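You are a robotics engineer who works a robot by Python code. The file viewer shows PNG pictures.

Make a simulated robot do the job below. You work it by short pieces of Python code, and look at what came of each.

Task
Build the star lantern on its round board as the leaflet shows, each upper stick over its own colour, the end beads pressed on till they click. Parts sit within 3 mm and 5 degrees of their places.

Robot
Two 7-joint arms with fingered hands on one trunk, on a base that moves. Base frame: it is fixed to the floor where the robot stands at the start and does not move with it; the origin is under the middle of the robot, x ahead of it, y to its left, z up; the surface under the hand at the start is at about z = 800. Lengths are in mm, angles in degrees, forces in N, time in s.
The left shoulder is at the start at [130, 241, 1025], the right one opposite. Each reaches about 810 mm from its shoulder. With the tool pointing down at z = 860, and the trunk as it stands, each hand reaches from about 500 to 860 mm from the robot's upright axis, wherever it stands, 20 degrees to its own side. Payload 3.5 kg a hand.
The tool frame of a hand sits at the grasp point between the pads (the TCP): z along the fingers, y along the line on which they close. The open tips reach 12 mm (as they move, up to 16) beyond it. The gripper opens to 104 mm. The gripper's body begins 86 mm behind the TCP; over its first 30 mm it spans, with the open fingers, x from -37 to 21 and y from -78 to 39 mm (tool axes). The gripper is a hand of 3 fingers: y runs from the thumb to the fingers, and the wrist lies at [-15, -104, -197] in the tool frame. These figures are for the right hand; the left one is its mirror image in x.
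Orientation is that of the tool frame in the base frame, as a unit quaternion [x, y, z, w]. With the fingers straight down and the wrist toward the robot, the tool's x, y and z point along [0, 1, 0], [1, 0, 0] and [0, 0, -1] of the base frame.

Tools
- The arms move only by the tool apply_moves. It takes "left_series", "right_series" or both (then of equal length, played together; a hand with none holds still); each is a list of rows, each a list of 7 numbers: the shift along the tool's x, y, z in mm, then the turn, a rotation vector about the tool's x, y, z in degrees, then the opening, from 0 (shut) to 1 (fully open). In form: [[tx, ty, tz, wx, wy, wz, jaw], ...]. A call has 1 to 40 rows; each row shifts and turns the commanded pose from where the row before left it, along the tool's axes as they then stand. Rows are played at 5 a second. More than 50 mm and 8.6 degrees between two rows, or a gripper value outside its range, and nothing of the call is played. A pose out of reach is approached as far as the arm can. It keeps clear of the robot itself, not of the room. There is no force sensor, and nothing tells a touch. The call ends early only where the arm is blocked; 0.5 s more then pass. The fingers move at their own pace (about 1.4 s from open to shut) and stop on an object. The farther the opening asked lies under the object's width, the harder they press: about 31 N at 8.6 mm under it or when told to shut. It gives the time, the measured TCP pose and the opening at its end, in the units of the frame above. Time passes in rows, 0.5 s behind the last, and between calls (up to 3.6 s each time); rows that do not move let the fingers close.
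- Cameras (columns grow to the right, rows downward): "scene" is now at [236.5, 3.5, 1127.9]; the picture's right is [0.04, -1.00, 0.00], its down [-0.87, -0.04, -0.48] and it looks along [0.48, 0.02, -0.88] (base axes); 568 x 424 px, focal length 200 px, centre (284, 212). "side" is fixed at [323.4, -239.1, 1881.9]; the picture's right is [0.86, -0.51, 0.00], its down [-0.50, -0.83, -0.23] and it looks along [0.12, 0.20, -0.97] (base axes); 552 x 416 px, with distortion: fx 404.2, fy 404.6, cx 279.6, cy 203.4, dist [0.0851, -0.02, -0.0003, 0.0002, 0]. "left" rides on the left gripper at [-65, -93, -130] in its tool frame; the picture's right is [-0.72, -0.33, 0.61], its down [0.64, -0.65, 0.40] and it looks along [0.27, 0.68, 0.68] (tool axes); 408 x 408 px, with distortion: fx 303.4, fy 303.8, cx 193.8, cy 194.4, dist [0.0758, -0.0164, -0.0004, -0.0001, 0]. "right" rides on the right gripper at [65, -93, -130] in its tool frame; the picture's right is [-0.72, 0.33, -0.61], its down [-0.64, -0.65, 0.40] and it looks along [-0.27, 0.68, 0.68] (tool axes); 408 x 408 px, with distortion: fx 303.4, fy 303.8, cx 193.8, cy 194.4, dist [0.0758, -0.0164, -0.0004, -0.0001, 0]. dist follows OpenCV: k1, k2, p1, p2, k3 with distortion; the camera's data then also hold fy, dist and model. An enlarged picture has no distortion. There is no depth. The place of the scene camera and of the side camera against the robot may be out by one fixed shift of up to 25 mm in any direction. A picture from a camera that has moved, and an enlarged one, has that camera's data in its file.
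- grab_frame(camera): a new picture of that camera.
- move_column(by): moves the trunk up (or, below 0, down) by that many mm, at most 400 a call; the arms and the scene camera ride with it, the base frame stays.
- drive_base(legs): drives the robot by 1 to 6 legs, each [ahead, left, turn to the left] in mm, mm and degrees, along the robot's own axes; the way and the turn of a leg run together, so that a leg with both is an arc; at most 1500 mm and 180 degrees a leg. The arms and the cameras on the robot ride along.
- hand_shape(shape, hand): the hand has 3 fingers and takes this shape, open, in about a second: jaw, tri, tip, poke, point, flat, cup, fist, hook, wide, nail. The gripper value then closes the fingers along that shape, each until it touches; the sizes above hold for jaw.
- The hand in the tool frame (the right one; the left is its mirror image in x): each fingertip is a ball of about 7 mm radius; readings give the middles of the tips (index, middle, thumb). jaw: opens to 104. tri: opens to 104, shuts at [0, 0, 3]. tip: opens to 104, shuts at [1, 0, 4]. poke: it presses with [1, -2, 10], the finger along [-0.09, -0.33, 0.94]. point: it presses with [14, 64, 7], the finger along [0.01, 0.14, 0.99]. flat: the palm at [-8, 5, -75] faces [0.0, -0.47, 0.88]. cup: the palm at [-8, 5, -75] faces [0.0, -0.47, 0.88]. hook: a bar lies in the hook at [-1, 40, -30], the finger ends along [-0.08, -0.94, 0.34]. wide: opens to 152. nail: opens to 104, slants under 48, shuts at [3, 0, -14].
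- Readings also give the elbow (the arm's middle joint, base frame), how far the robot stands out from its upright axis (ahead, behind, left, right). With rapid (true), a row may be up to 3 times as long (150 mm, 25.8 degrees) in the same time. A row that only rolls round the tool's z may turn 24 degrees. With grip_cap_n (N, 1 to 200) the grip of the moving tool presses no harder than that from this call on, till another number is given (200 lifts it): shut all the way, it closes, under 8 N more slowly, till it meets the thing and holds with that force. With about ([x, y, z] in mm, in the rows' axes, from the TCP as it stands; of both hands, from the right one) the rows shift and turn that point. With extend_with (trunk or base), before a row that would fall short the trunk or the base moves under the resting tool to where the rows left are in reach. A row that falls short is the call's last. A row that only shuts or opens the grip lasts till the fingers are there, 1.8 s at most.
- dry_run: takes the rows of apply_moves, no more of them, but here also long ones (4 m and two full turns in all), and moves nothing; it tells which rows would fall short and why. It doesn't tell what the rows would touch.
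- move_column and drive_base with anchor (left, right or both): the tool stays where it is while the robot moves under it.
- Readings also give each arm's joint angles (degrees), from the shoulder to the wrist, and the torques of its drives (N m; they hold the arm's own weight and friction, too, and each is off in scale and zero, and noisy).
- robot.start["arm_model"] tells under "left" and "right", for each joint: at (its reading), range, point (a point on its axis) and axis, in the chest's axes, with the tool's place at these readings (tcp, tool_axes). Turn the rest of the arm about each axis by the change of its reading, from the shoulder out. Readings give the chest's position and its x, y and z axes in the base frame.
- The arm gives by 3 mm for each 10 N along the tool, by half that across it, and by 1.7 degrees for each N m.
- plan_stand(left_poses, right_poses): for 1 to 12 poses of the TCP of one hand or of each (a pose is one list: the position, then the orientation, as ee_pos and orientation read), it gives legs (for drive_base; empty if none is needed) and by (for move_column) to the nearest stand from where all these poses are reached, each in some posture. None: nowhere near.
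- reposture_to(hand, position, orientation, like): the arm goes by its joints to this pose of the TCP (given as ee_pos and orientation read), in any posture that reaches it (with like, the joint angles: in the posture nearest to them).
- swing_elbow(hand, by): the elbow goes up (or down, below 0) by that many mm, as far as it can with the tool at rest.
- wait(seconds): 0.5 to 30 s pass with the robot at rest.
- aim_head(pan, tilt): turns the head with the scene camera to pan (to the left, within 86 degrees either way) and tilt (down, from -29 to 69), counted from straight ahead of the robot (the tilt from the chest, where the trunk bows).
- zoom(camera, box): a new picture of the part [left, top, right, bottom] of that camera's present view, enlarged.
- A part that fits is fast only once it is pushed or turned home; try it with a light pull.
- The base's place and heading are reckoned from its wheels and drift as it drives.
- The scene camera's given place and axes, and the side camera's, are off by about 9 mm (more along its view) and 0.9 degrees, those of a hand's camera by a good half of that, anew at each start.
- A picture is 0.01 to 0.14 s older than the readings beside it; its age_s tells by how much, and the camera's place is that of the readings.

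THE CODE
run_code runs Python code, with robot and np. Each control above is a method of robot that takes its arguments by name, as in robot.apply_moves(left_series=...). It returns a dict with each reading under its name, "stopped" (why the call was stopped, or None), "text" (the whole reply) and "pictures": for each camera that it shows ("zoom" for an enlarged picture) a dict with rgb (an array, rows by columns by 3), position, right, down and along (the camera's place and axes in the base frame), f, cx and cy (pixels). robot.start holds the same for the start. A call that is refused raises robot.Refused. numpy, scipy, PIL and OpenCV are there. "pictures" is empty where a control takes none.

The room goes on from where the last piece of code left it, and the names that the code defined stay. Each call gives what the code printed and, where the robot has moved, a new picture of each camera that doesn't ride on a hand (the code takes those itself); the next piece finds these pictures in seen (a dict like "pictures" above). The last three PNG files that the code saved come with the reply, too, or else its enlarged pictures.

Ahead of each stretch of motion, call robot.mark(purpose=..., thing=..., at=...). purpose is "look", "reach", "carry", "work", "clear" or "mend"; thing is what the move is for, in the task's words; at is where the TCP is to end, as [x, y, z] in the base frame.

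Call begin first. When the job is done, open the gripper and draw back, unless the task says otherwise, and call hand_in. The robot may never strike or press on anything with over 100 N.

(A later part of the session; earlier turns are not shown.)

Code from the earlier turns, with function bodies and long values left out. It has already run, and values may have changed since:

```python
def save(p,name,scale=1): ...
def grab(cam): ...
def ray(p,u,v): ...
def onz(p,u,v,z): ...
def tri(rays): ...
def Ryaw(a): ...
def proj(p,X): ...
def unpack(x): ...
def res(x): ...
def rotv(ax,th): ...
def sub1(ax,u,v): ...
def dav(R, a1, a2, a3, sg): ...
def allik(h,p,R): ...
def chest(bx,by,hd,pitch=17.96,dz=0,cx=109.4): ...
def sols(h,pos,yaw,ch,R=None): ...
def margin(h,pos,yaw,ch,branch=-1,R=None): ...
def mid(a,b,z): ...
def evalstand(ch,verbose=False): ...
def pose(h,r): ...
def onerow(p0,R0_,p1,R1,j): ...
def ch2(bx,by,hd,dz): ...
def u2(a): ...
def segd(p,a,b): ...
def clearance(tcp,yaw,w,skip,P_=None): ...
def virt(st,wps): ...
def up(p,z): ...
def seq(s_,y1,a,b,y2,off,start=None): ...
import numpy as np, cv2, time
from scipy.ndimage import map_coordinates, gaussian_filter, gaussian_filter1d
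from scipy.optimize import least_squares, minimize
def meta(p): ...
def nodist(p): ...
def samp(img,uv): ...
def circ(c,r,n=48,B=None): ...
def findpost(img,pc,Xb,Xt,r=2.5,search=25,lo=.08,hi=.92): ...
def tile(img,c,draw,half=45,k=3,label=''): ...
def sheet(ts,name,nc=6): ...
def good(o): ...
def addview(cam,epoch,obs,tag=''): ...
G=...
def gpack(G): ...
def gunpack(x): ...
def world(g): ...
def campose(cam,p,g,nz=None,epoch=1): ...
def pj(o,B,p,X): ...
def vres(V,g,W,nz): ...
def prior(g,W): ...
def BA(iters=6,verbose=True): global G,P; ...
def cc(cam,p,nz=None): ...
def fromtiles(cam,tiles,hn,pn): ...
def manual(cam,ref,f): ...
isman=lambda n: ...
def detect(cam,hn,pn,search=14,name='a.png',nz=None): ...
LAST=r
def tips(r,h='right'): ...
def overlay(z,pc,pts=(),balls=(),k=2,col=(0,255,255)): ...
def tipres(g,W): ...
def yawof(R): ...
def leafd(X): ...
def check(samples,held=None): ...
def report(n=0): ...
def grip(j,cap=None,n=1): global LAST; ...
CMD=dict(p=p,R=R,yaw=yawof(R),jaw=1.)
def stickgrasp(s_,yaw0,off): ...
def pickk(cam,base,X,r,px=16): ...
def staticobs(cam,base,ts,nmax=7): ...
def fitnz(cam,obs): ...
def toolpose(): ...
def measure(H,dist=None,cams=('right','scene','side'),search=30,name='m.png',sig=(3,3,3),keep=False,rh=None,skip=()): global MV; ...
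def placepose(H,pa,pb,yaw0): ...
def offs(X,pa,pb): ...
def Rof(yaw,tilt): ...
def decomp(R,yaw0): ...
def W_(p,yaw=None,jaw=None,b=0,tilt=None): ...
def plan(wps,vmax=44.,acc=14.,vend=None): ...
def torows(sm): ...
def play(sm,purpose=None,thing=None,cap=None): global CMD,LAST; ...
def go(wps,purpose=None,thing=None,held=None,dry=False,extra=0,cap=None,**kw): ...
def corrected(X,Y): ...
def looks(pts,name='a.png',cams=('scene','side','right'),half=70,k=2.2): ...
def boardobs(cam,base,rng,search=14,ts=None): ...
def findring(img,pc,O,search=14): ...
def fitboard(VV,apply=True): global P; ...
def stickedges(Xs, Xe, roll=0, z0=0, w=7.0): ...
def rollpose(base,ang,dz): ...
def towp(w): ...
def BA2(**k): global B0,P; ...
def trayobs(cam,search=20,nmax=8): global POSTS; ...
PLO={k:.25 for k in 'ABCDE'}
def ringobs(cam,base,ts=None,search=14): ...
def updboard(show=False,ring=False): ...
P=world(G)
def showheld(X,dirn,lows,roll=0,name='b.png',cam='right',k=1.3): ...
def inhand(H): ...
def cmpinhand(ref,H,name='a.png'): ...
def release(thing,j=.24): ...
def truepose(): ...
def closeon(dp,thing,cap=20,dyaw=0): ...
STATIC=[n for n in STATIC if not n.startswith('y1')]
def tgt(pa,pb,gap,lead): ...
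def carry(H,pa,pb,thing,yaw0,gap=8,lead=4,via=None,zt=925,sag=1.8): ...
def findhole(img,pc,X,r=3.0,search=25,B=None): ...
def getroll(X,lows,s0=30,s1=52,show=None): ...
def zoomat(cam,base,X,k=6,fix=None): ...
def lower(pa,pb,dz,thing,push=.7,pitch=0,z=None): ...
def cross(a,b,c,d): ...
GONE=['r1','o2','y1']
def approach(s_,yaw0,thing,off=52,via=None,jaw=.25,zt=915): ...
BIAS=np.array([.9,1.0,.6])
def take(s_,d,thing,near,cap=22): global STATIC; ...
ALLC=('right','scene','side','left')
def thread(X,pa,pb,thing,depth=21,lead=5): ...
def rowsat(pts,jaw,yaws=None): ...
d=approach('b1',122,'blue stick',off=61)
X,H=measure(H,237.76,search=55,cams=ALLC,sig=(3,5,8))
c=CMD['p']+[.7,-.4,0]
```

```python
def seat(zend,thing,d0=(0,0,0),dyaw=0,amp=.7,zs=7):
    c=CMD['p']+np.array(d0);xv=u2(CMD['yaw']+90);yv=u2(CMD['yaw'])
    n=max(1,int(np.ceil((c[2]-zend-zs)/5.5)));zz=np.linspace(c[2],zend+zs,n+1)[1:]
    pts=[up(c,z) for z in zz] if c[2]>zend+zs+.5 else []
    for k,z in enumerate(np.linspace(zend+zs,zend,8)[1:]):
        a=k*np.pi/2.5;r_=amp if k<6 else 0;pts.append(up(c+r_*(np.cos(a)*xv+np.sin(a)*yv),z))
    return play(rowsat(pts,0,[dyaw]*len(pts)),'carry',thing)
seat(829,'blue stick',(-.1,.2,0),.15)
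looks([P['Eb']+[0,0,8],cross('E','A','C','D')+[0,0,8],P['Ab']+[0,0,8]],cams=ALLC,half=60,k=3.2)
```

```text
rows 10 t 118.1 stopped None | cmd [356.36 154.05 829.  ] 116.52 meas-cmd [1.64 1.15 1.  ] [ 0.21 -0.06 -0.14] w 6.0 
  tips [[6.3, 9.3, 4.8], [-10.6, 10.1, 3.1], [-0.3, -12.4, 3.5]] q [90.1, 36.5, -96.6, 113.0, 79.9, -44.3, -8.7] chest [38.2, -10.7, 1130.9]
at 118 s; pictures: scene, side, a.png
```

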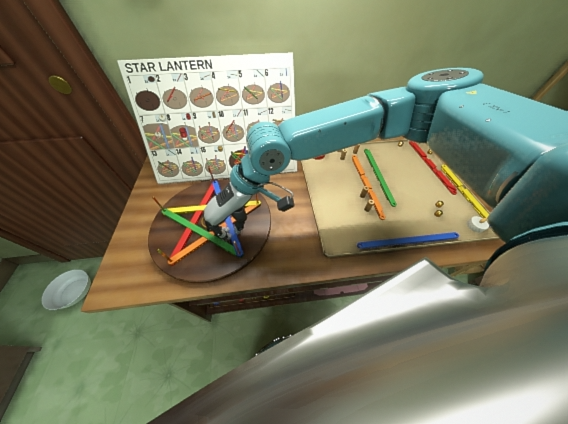

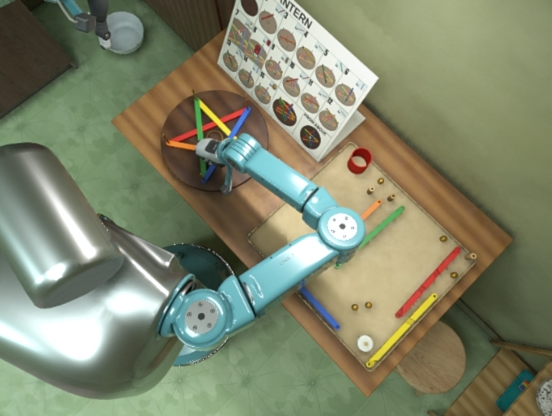

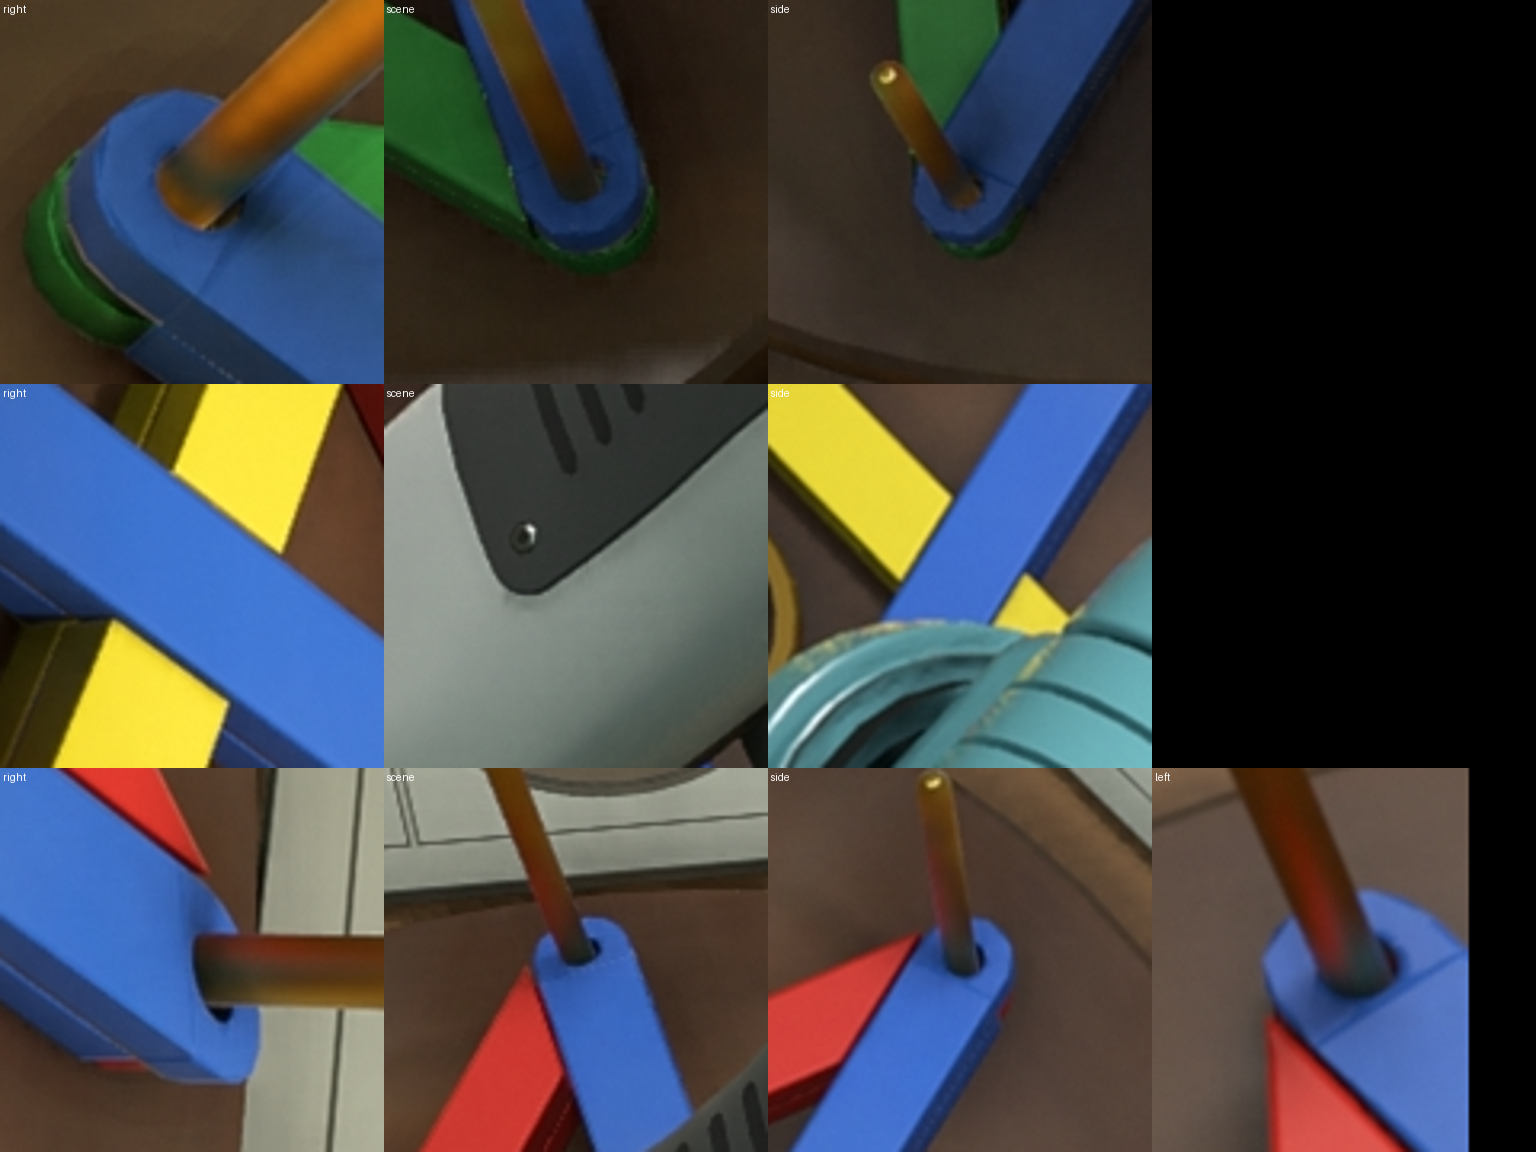

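```python
release('blue stick',.19)
bs=grab('scene');bd=grab('side');o=trayobs('scene');nzs,_=fitnz('scene',o);fx=lambda c,p:cc(c,p,nzs if c=='scene' else None)
ZT=G['dims'][0]
def cylfit(views,x0,parts):
    """parts(x)->list of (centre,r,kind) circles; edge-based fit"""
    ims=[]
    for z,pc in views:
        im=gaussian_filter(np.log(z['rgb']+12.),(1.,1.,0));ims.append((np.gradient(im,axis=1),np.gradient(im,axis=0),pc))
    def curves(x,pc):
        out=[]
        for c,r_,kind,*rest in parts(x):
            v=(pc['position']-c);a0=np.arctan2(v[1],v[0])
            if kind=='side':
                for sg in (1,-1):
                    a=a0+sg*np.arccos(r_/np.linalg.norm(v[:2]));out.append(proj(pc,c+r_*np.array([np.cos(a),np.sin(a),0])+np.linspace(0,rest[0],14)[:,None]*[0,0,1]))
                continue
            a=a0+{'full':np.linspace(-3.1,3.1,50),'front':np.linspace(-1.4,1.4,25),'back':np.linspace(1.75,4.53,25)}[kind]
            out.append(proj(pc,c+r_*np.c_[np.cos(a),np.sin(a),0*a]))
        return out
    def sc(x):
        s=0
        for gx,gy,pc in ims:
            for q in curves(x,pc):
                d=np.gradient(q,axis=0);n=np.c_[-d[:,1],d[:,0]]/np.linalg.norm(d,axis=1)[:,None]
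                s+=np.sqrt(np.linalg.norm(samp(gx,q)*n[:,:1]+samp(gy,q)*n[:,1:],axis=1)+1e-4).sum()
        return s
    x=np.array(x0,float)
    g=np.arange(-3,3.1,.4);x[:2]+=max(((sc(x+np.r_[a,b,np.zeros(len(x)-2)]),a,b) for a in g for b in g))[1:]
    for st in (.8,.3): x=minimize(lambda x:-sc(x),x,method='Nelder-Mead',options=dict(initial_simplex=np.vstack([x,x+st*np.eye(len(x))]),xatol=.01,maxfev=900)).x
    ts=[]
    for z,pc in views:
        q=np.vstack(curves(x,pc));hf=int(np.ptp(q,axis=0).max()*.65)+8;ts.append(tile(z['rgb'],(q.max(0)+q.min(0))/2,[(q,(0,255,255))],half=hf,k=230/hf))
    return x,ts
def vw(X,cams,bases):
    out=[]
    for c,b in zip(cams,bases):
        z=zoomat(c,b,X,fix=fx);out.append((z,fx(c,z)))
    return out
c0=onz(fx('side',bd),365.5,344,ZT+17);print(c0)
xc,t1=cylfit(vw(c0,('side','scene'),(bd,bs)),[c0[0],c0[1],19,17],lambda x:[(np.r_[x[:2],ZT],x[2],'front'),(np.r_[x[:2],ZT+x[3]-.7],x[2],'back'),(np.r_[x[:2],ZT],x[2],'side',x[3])]);print('candle',xc)
s0,e=tri([ray(fx('side',bd),362.5,157),ray(fx('scene',bs),319.5,139)]);print(s0,e)
xs,t2=cylfit(vw(s0-[0,0,35],('side',),(bd,)),[s0[0],s0[1],27,s0[2]-ZT],lambda x:[(np.r_[x[:2],ZT],x[2],'front'),(np.r_[x[:2],ZT+x[3]],x[2],'full'),(np.r_[x[:2],ZT],x[2],'side',x[3])]);print('shade',xs)
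sheet(t1+t2,'a.png')
looks([P['Eb']+[0,0,8],cross('E','A','C','D')+[0,0,8],P['Ab']+[0,0,8]],'b.png',cams=('right','side'),half=60,k=3.2)
```

```text
rows 1 t 119.3 stopped None | cmd [356.36 154.05 829.  ] 116.52 meas-cmd [1.74 0.95 0.9 ] [ 0.21 -0.06 -0.14] w 19.2 
  tips [[6.1, 16.8, 4.3], [-10.9, 16.9, 3.9], [-0.1, -17.7, 3.0]] q [90.1, 36.5, -96.6, 113.0, 79.9, -44.3, -8.7] chest [38.3, -10.8, 1130.9]
[ 440.1 -446.6  821.5]
candle [ 440.4 -445.3   18.8   17.6]
[695.7 -50.9 861. ] [0.1, 0.1]
shade [691.6 -50.9  27.3  60.5]
at 119 s; pictures: scene, side, a.png, b.png
```

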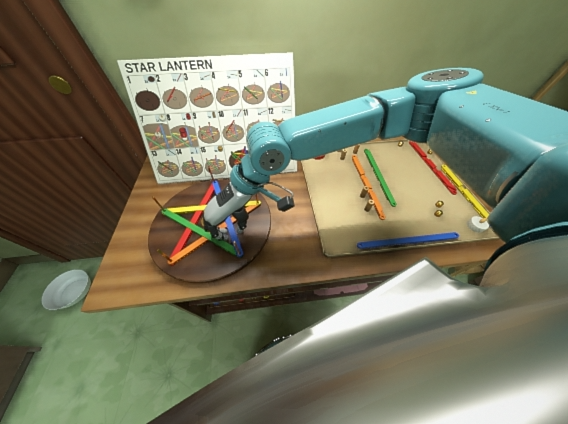

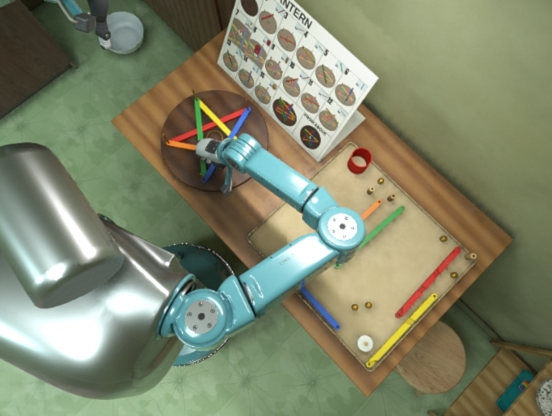

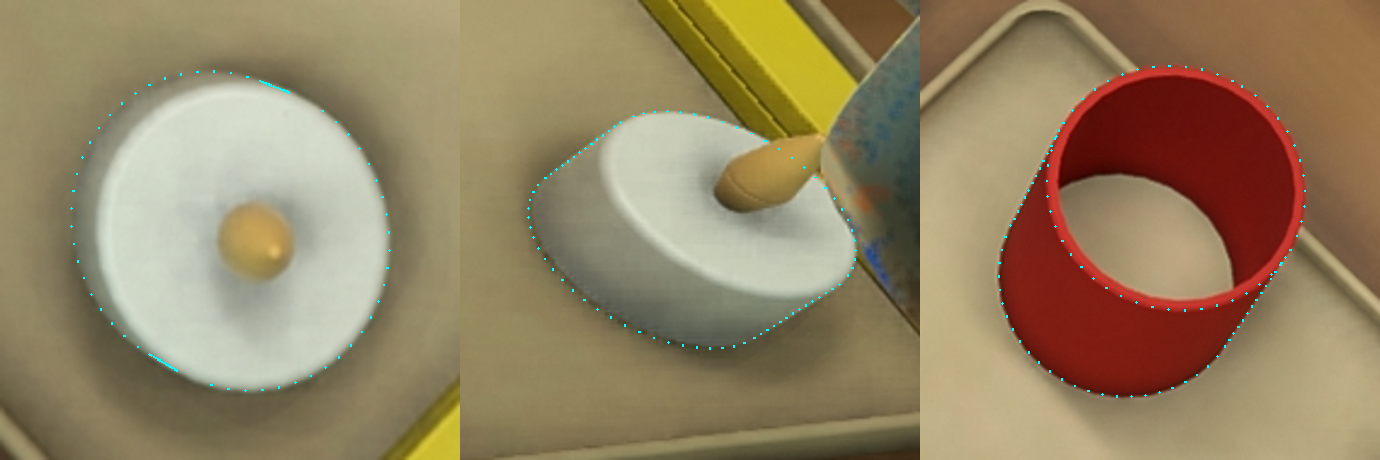

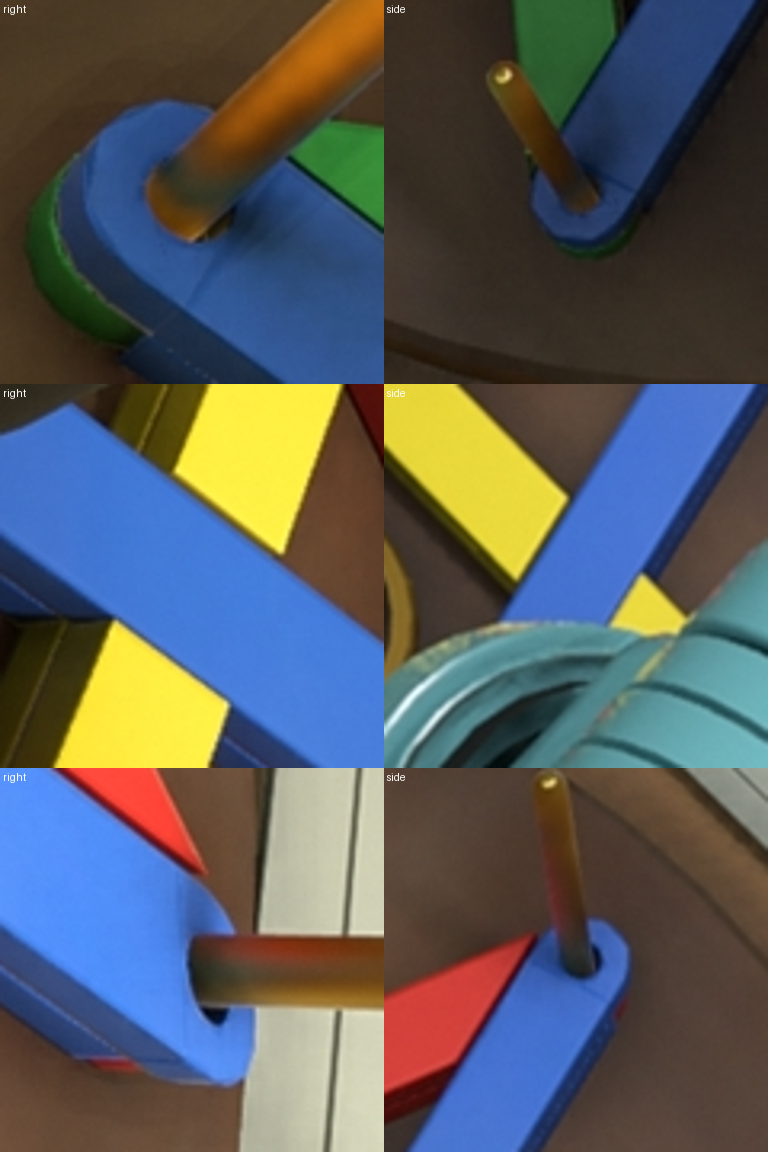

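```python
CAN=np.r_[xc[:2],ZT];SHD=np.r_[xs[:2],ZT]
def approach2(gp,gy,jaw,thing,zt=915,via=None,j0=None):
    c=CMD['p'];g=gp-BIAS+[0,0,1.1]
    go([W_(up(c,zt),jaw=j0,tilt=[0,0],b=45)]+(via or [])+[W_(up(g,zt),gy,jaw,b=60),W_(g,gy,jaw)],'reach',thing,vend=6)
    tp,tR=truepose();d=gp-tp;print('to go',d,'tool',d@tR);return d
gy=83.5;gp=CAN+[0,0,18.5]+1.5*u2(gy+90)-.7*u2(gy)
d=approach2(gp,gy,.49,'candle')
save(grab('right'),'a.png',2)
```

```text
rows 23 t 124.4 stopped None | cmd [ 437.9  -446.87  823.55] 83.5 meas-cmd [1.5  1.27 3.45] [-0.36 -0.21 -0.15] w 49.8 
  tips [[5.8, 31.4, 3.2], [-11.0, 33.0, 4.8], [-0.5, -33.0, 2.5]] q [107.0, 128.6, -110.1, 92.0, 123.8, -75.5, -96.9] chest [37.2, -10.7, 1130.8]
static ['y2n', 'b2n', 'r2n', 'g1n', 'y2f', 'o1n', 's4'] [-1.25 -0.62 -0.44  0.04  0.06  0.03] 1.0 true [ 438.15 -446.22  826.56] true-cmd [0.25 0.65 3.01]
to go [ 0.6  0.4 -3.5] tool [-0.6  0.4  3.5]
at 124 s; pictures: scene, side, a.png
```

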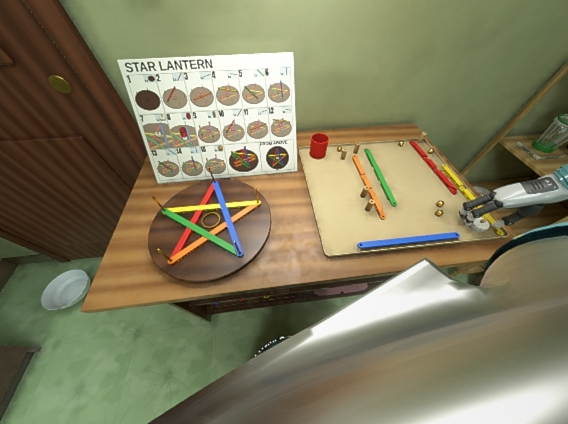

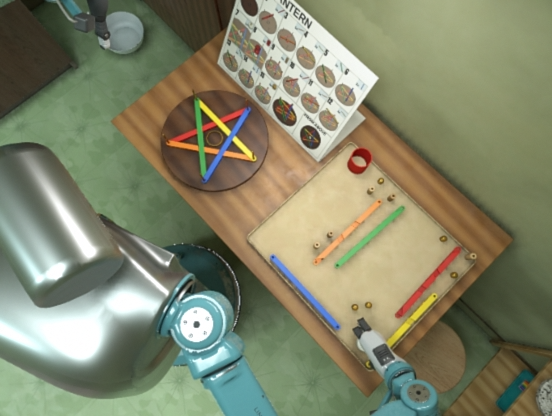

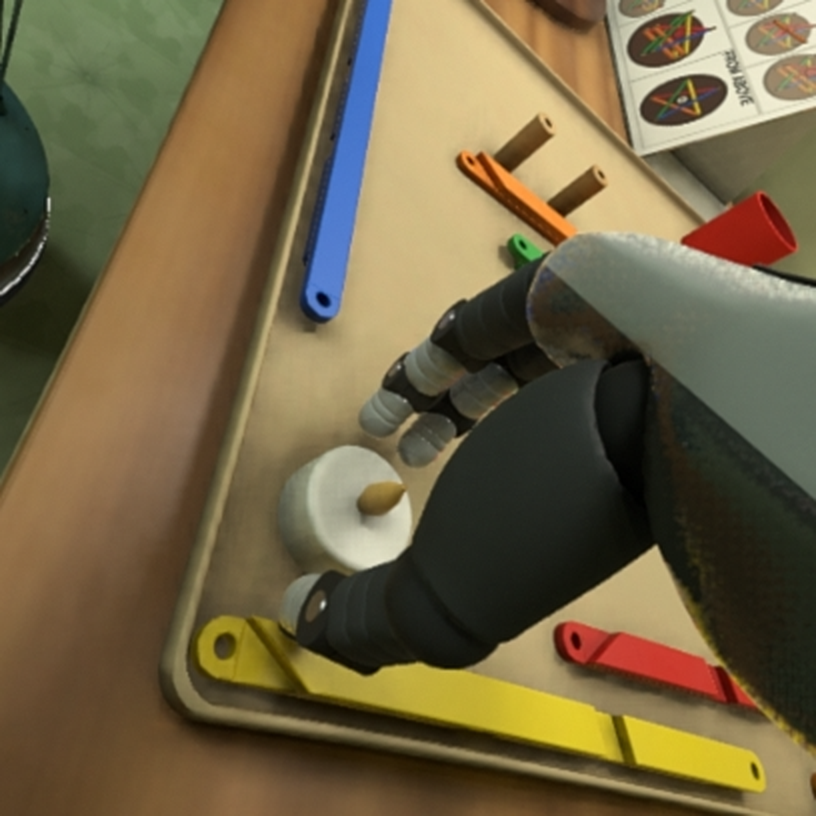

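```python
c=CMD['p']+d
r=play(rowsat([CMD['p']+d*.4,c,c,c,c],[.43,.43,0,0,0]),'reach','candle',cap=10)
tp,tR=truepose()
def candlefit(X0,cams=('right','scene')):
    views=[]
    for cam in cams:
        b=grab(cam);so=staticobs(cam,b,[]);nz,_=fitnz(cam,so);f=lambda c,p:cc(c,p,nz)
        if cam=='right': nzr=nz
        z=zoomat(cam,b,X0+[0,0,12],k=pickk(cam,b,X0,19,90),fix=f);views.append((z,f(cam,z)))
    x,ts=cylfit(views,X0,lambda x:[(x,18.8,'front'),(x+[0,0,16.9],18.8,'back'),(x,18.8,'side',17.6)])
    sheet(ts,'a.png');p,R=toolpose();print('candle',x,'tool',(x-p-nzr[:3])@R);return x,(x-p-nzr[:3])@R
Xc,Hc=candlefit(CAN)
```

```text
rows 5 t 125.9 stopped None | cmd [ 438.55 -446.51  820.04] 83.5 meas-cmd [ 0.95  2.41 -0.54] [ 0.11 -0.12 -0.04] w 33.0 
  tips [[5.7, 22.6, 3.9], [-10.8, 24.0, 2.8], [-0.2, -23.0, 1.7]] q [107.8, 128.3, -111.6, 91.4, 124.0, -75.0, -97.8] chest [38.8, -10.5, 1129.6]
static ['b2n', 'r2n', 'g1n', 'y2f', 'o1n', 's4', 's3'] [-0.82  0.22  0.64  0.09  0.01 -0.02] 1.7 true [ 438.68 -443.88  820.14] true-cmd [0.14 2.63 0.1 ]
candle [ 441.  -444.   804.6] tool [-2.3  0.1 15.5]
at 126 s; pictures: scene, side, a.png
```

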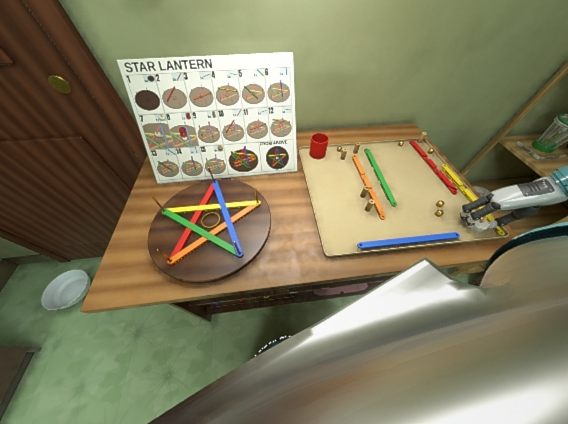

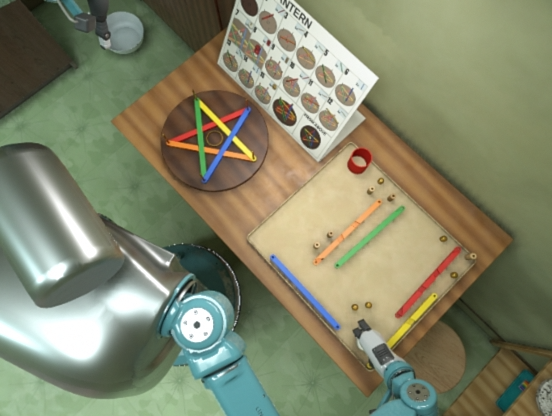

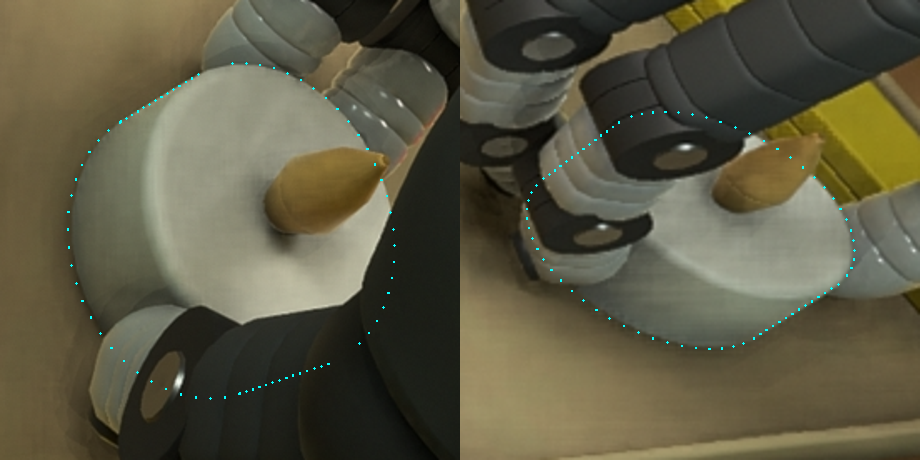

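```python
VV,x=updboard()
def over(Hc,T,yaw): return T-Ryaw(yaw)@Hc-BIAS
BIAS=np.array([1.2,1.3,.6])
g=over(Hc,up(P['O'],829),83.5);c=CMD['p']
r=go([W_(up(c,925),b=70),W_(up(g,925),b=45),W_(g)],'carry','candle',vend=6)
p,R=toolpose();Xc,Hc=candlefit(p+R@Hc);print(Xc-P['O'])
b=grab('right');save(b,'b.png',2)
```

```text
[['B', 'C', 'D', 'E'], ['A', 'B', 'C', 'D', 'E', 'y2n', 'b2n', 'r2n', 'g1n', 'y2f', 'o1n', 's4', 's3']]
board shift [ 0.06 -0.15  0.01] sd [0.11 0.26 0.04] max 8.1 [array([ 0.,  0., -0., -0., -0., -0.]), array([-0.54, -0.36, -0.24,  0.1 , -0.08, -0.04])]
rows 24 t 131.2 stopped None | cmd [388.73 217.54 843.93] 83.5 meas-cmd [1.87 2.16 0.27] [ 0.11 -0.12 -0.04] w 31.2 
  tips [[5.7, 22.6, 3.9], [-10.8, 24.3, 3.8], [0.0, -22.9, 3.4]] q [87.8, 26.9, -90.5, 107.0, 55.6, -55.6, 36.0] chest [37.9, -10.0, 1130.9]
candle [394.7 222.3 826.8] tool [-3.1  2.2 17.4]
[2.5 3.6 5.9]
at 131 s; pictures: scene, side, a.png, b.png
```

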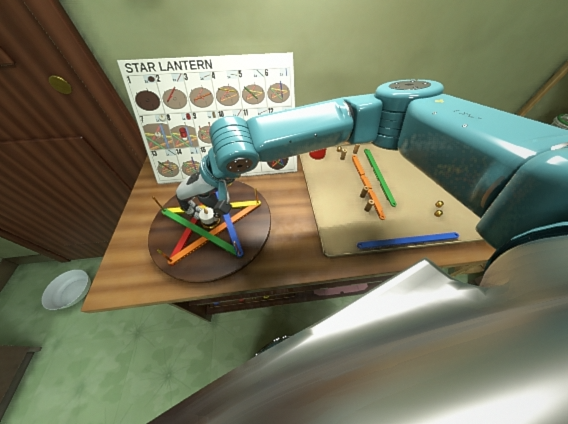

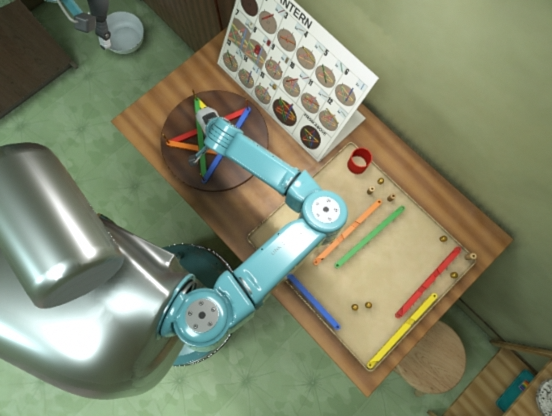

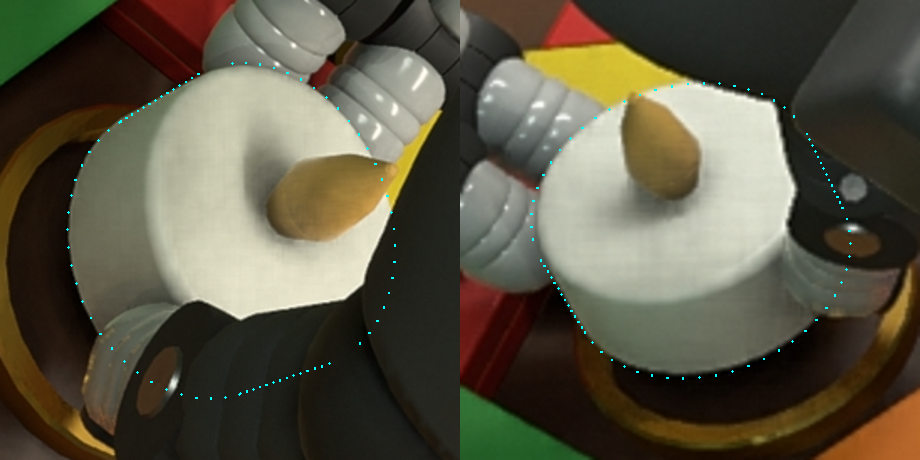

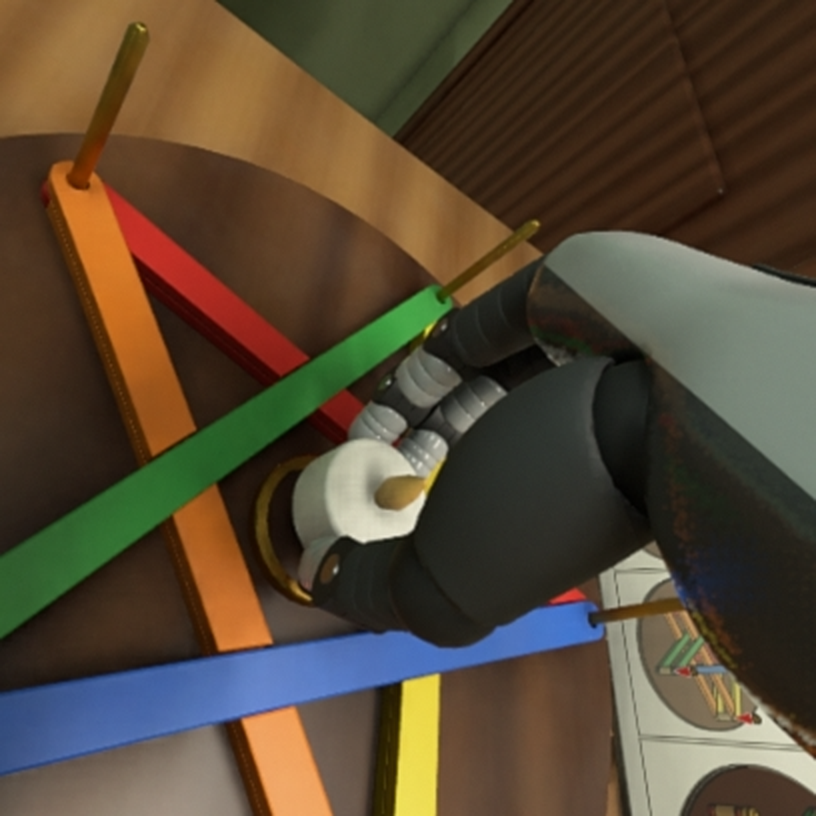

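```python
c=CMD['p']+[-1.4,-2.4,0]
r=go([W_(c+[0,0,-4.5],b=2),W_(c+[0,0,-9.5])],'carry','candle',acc=2.5,vmax=3.5)
p,R=toolpose();Xc,Hc=candlefit(p+R@np.array([-2.3,1.1,15.7]));print(Xc-P['O'])
b=grab('right');z=zoomat('right',b,P['O'],k=2.6);save(z,'b.png',2.5)
```

```text
rows 5 t 132.5 stopped None | cmd [387.33 215.14 834.43] 83.5 meas-cmd [1.67 1.56 0.07] [ 0.11 -0.12 -0.04] w 31.2 
  tips [[5.7, 22.6, 3.9], [-10.8, 24.3, 3.8], [1.3, -22.4, 2.5]] q [87.2, 27.2, -92.0, 107.0, 54.3, -54.2, 36.8] chest [37.2, -10.4, 1131.5]
candle [393.1 218.6 818.4] tool [-3.8  1.7 16.2]
[ 0.9 -0.  -2.5]
at 133 s; pictures: scene, side, a.png, b.png
```

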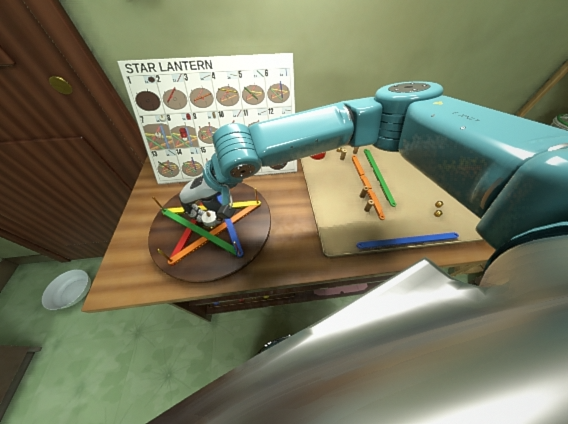

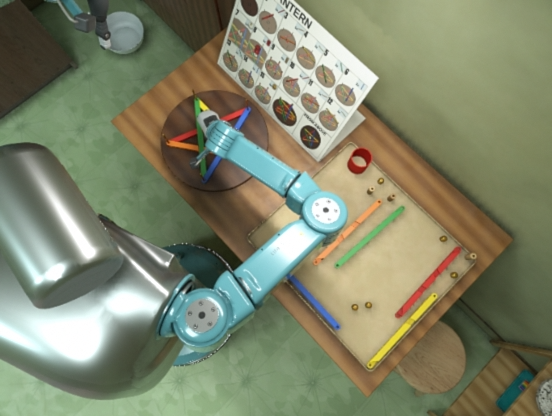

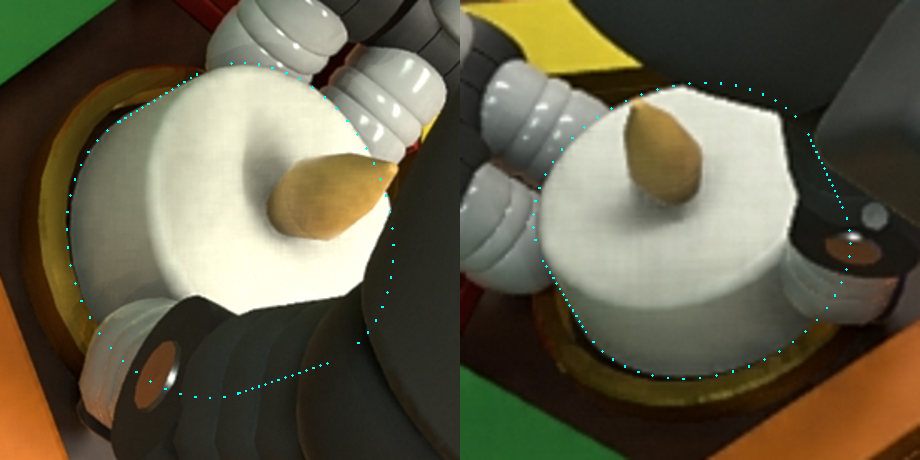

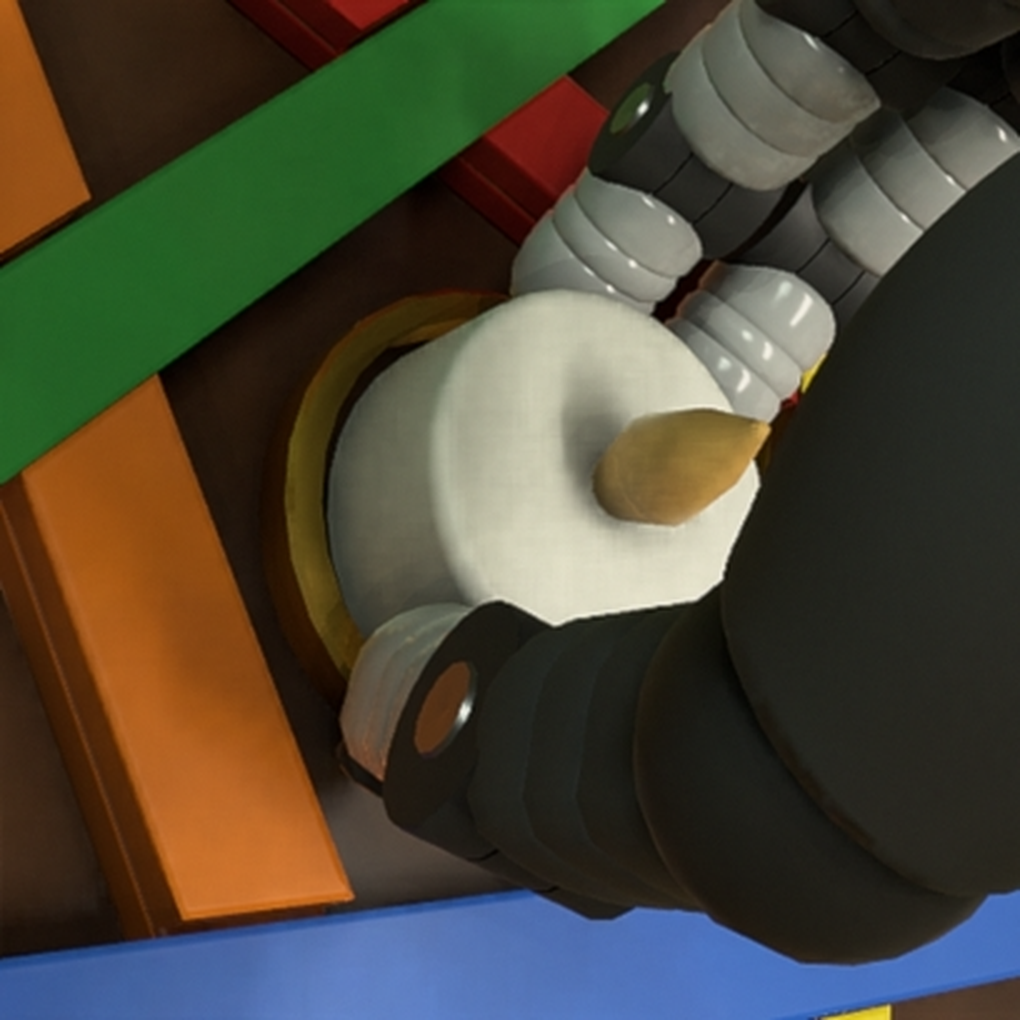

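```python
import inspect
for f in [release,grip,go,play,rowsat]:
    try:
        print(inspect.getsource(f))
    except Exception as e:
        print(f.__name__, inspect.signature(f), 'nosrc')
print(LAST['text'][:1500] if isinstance(LAST,dict) and 'text' in LAST else LAST.keys())
looks([P['O']+[0,0,8]],half=110,k=2)
print(P['O'],STATIC,GONE,PLO)
```

```text
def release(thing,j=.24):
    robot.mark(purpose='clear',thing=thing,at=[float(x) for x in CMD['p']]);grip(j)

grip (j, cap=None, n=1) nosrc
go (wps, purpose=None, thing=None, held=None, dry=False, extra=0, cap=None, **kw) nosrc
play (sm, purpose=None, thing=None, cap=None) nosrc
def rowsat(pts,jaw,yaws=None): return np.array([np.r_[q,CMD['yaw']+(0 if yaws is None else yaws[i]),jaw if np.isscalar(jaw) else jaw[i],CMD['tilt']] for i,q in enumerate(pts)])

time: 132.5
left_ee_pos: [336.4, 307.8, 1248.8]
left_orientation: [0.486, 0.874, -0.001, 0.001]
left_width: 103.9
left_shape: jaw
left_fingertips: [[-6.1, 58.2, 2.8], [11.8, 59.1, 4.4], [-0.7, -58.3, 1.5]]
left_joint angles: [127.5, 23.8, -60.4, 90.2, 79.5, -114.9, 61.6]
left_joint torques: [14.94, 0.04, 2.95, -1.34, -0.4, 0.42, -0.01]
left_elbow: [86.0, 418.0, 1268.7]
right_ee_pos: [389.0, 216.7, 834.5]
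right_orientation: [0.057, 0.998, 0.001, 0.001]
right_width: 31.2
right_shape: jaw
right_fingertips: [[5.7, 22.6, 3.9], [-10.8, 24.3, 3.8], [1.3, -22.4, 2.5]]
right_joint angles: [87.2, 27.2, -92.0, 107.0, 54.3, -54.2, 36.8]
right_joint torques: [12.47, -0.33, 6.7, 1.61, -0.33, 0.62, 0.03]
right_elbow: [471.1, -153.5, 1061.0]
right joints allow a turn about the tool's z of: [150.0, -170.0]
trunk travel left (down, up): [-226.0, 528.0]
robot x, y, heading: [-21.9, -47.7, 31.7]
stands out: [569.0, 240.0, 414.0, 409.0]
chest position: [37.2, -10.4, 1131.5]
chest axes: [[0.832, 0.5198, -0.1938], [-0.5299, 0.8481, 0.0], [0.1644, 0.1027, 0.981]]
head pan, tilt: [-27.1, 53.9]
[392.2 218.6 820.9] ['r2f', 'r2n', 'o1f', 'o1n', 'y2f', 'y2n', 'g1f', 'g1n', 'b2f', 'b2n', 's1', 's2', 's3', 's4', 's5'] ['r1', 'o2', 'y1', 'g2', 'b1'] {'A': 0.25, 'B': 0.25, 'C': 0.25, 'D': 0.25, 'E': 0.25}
at 133 s; pictures: a.png
```

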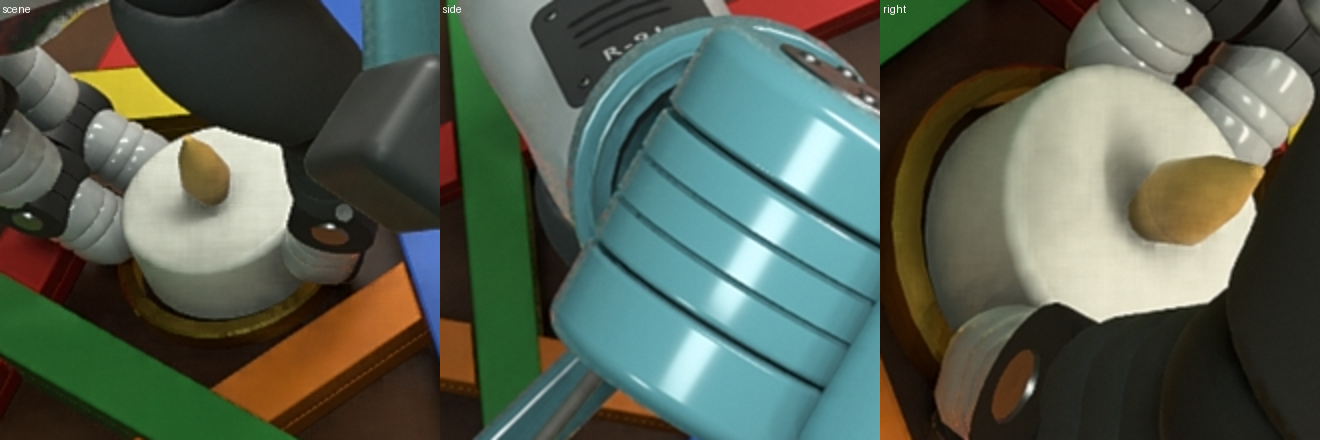

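```python
release('candle',.385)
print(LAST['right_width'],LAST['right_fingertips'])
looks([P['O']+[0,0,8]],half=110,k=2,cams=('scene','right'))
x,h=candlefit(np.array([392.2,218.6,816.5]))
looks([P['O']+[0,0,8]],half=110,k=2,cams=('scene','right'),name='b.png')
```

```text
rows 1 t 133.7 stopped None | cmd [387.33 215.14 834.43] 83.5 meas-cmd [1.57 1.66 0.27] [ 0.11 -0.12 -0.04] w 39.6 
  tips [[5.8, 26.6, 4.0], [-10.9, 28.4, 4.6], [0.9, -27.1, 2.8]] q [87.2, 27.2, -91.9, 107.0, 54.3, -54.3, 36.8] chest [37.2, -10.5, 1131.5]
39.6 [[5.8, 26.6, 4.0], [-10.9, 28.4, 4.6], [0.9, -27.1, 2.8]]
candle [393.  217.7 815.7] tool [-3.9  0.8 19. ]
at 134 s; pictures: scene, side, a.png, b.png
```

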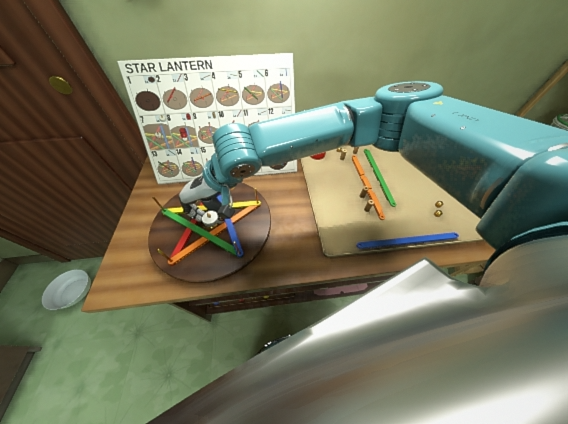

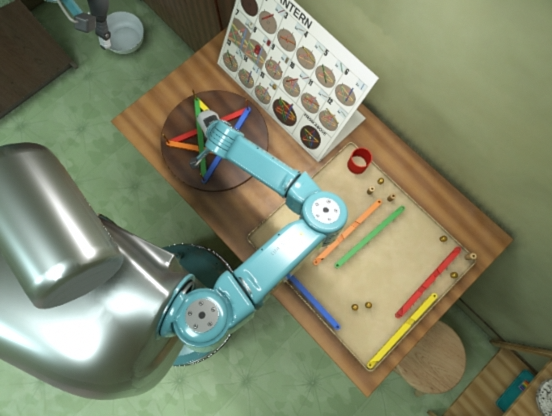

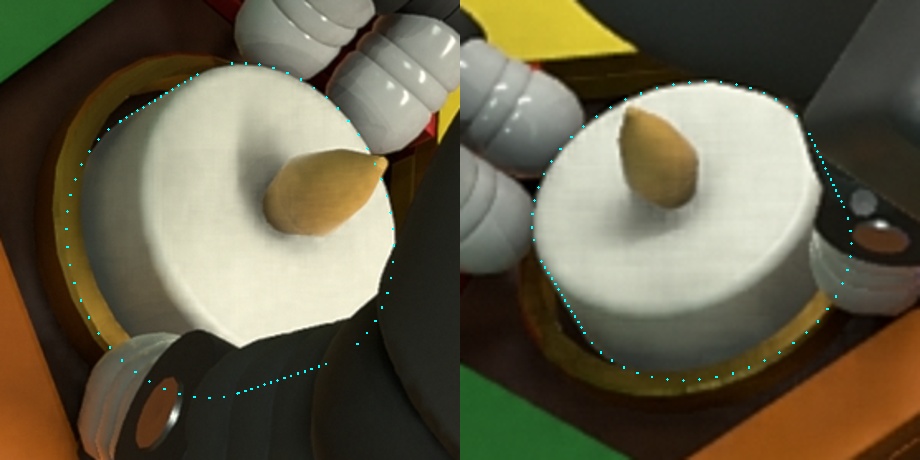

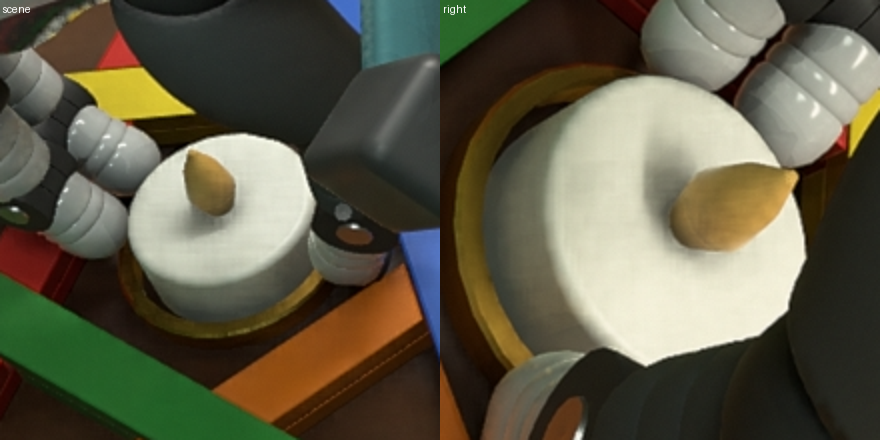

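```python
ch=ch2(-22,-48,32,100)
for y in (0,20,40,60,80,100):
    print(y, margin('right',SHD+[0,0,52],y,ch), margin('right',up(P['O'],868),y,ch), margin('right',up(P['O'],945),y,ch))
print(SHD,BIAS)
for n in ['s1','s2','s3','s4','s5','k1','k2','k3','k4','k5']: print(n,P[n])
looks([SHD+[0,0,30]],half=150,k=1.6,cams=('side',))
```

```text
0 (np.float64(46.35999979299811), (array([ 97.3,  58.1, -97.9,  94.7,  49.8, -68.6,  79.9]), array([ 463.2, -310.7, 1108.8]))) (np.float64(22.40979092612652), (array([ 110.3,    0.2, -110.4,   97.7,   67.8,  -92.6,  131.5]), array([ 420.5,  -22.6, 1163. ]))) (np.float64(23.519740542221825), (array([ 123.8,    0.5, -109.4,   98.9,   80.3,  -90.9,  128.1]), array([ 406.9,  -33. , 1232.5])))
20 (np.float64(49.66977062064058), (array([ 94. ,  62.9, -93.6,  94.3,  55.5, -55.7,  55.8]), array([ 452.6, -334.3, 1103.2]))) (np.float64(30.128812028354233), (array([ 109.4,    7.3, -109.5,  106. ,   58. ,  -84.9,  116.7]), array([ 441.4,  -53.4, 1158.7]))) (np.float64(30.614778276017034), (array([ 123.1,    7.6, -108.3,  107.1,   71.4,  -82.6,  113.8]), array([ 428.2,  -63.7, 1229.7])))
40 (np.float64(54.612508571831654), (array([ 89.3,  64.8, -87.1,  89.4,  71.2, -47. ,  23.1]), array([ 446.8, -344.3, 1095. ]))) (np.float64(32.99540305618143), (array([ 112.4,   13.1, -113.1,  111. ,   53.5,  -70.2,  102.1]), array([ 454.1,  -82.3, 1172. ]))) (np.float64(31.83658497746859), (array([ 126.3,   13.4, -112.2,  112.2,   67.8,  -67.4,   98.4]), array([ 437.7,  -94.3, 1242.3])))
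60 (np.float64(63.78133908101404), (array([ 85.9,  63.2, -81.3,  80.2,  93.2, -47.6, -15.2]), array([ 449. , -338. , 1086.9]))) (np.float64(31.941523062894703), (array([ 76.7,  21.9, -74.9, 112.1,  39.9, -82. ,  55.5]), array([ 452.7, -135.3, 1011.6]))) (np.float64(30.778980885075157), (array([ 127.7,   18.7, -115.4,  113.2,   68.2,  -51.7,   78.5]), array([ 446.4, -122.1, 1245.4])))
80 (np.float64(54.74386687858956), (array([ 81.4,  57.6, -71.3,  67.1, 106.1, -60.3, -47.7]), array([ 457.4, -313.2, 1071.3]))) (np.float64(34.99133243259354), (array([ 73.3,  24.3, -68.9, 109. ,  50.4, -73. ,  29.1]), array([ 451.4, -151.8, 1000.5]))) (np.float64(33.83906255292703), (array([ 86.7,  24.9, -69.9, 110.2,  61.8, -76.1,  33.1]), array([ 470.5, -142.6, 1063.4])))
100 (np.float64(42.17729301472548), (array([ 89.2,  49.6, -81.5,  49. , 120.6, -72.8, -76.3]), array([ 473. , -269.6, 1084.1]))) (np.float64(41.70846075884765), (array([ 71.1,  23.6, -63.3, 102.3,  64.7, -70.6,   0.2]), array([ 447.4, -150.9,  992.6]))) (np.float64(40.56791786870002), (array([ 83.9,  24.5, -65.1, 103.4,  74.5, -73.3,   5.2]), array([ 467.9, -143. , 1051.9])))
[691.6 -50.9 804.5] [1.2 1.3 0.6]
s1 [ 675.5 -133.3  839.6]
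s2 [ 711.2 -178.7  839.6]
s3 [ 516.9 -175.9  839.6]
s4 [ 469.9 -181.6  839.6]
s5 [ 789.3 -411.2  839.6]
k1 [ 717.1 -124.8  820.2]
k2 [ 764.3 -339.5  820.2]
k3 [ 728.7 -428.2  820.2]
k4 [ 500.5 -376.8  820.2]
k5 [ 468.8 -363.5  820.2]
at 134 s; pictures: a.png
```

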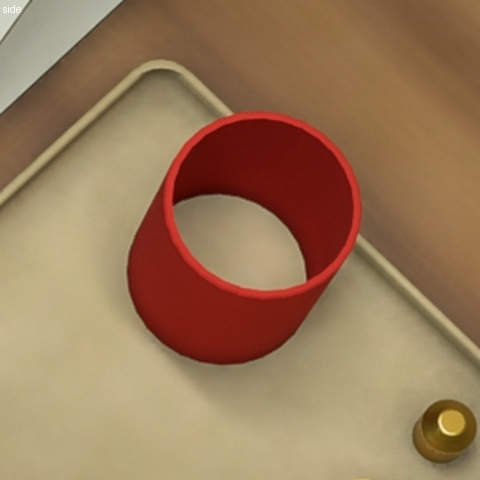

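```python
gy=45.
gp=up(SHD,856)+2.3*u2(gy+90)
c=CMD['p'];g=gp-BIAS
wps=[W_(up(c,850),jaw=.385,b=5),W_(up(c,922),tilt=[0,0],b=35),W_(up(g,922),gy,.74,b=35),W_(g,gy,.74)]
go(wps,'reach','red shade',vend=6)
tp,tR=truepose();d=gp-tp;print('to go',d,'tool',d@tR)
def shadefit(X0,cams=('right','scene'),bottom=True):
    views=[];nzr=None
    for cam in cams:
        b=grab(cam);so=staticobs(cam,b,[]);nz,_=fitnz(cam,so) if cam!='side' else (None,0);f=lambda c,p:cc(c,p,nz)
        if cam=='right': nzr=nz
        z=zoomat(cam,b,X0+[0,0,30],k=pickk(cam,b,X0,42,150),fix=f)
        if z is not None: views.append((z,f(cam,z)))
    x,ts=cylfit(views,X0,lambda x:([(x,27.3,'front')] if bottom else [])+[(x+[0,0,60.5],27.3,'full'),(x,27.3,'side',60.5)])
    sheet(ts,'a.png');p,R=toolpose();h=(x-p-nzr[:3])@R;print('shade',x,'tool',h);return x,h
x,h=shadefit(SHD)
```

```text
rows 18 t 137.8 stopped None | cmd [688.82 -50.57 855.4 ] 45.0 meas-cmd [2.18 0.77 0.3 ] [ 0.06 -0.15  0.23] w 76.0 
  tips [[5.9, 44.7, 4.6], [-11.1, 45.2, 4.7], [-0.1, -46.2, 3.3]] q [87.8, 64.7, -85.9, 88.1, 75.6, -45.4, 14.6] chest [37.3, -11.0, 1132.3]
static [] [0. 0. 0. 0. 0. 0.] 0 true [691.  -49.8 855.7] true-cmd [2.18 0.77 0.3 ]
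to go [-1.   0.5  0.3] tool [ 1.1 -0.3 -0.3]
shade [691.6 -50.7 805.5] tool [-1.  -0.4 50.2]
at 138 s; pictures: scene, side, a.png
```

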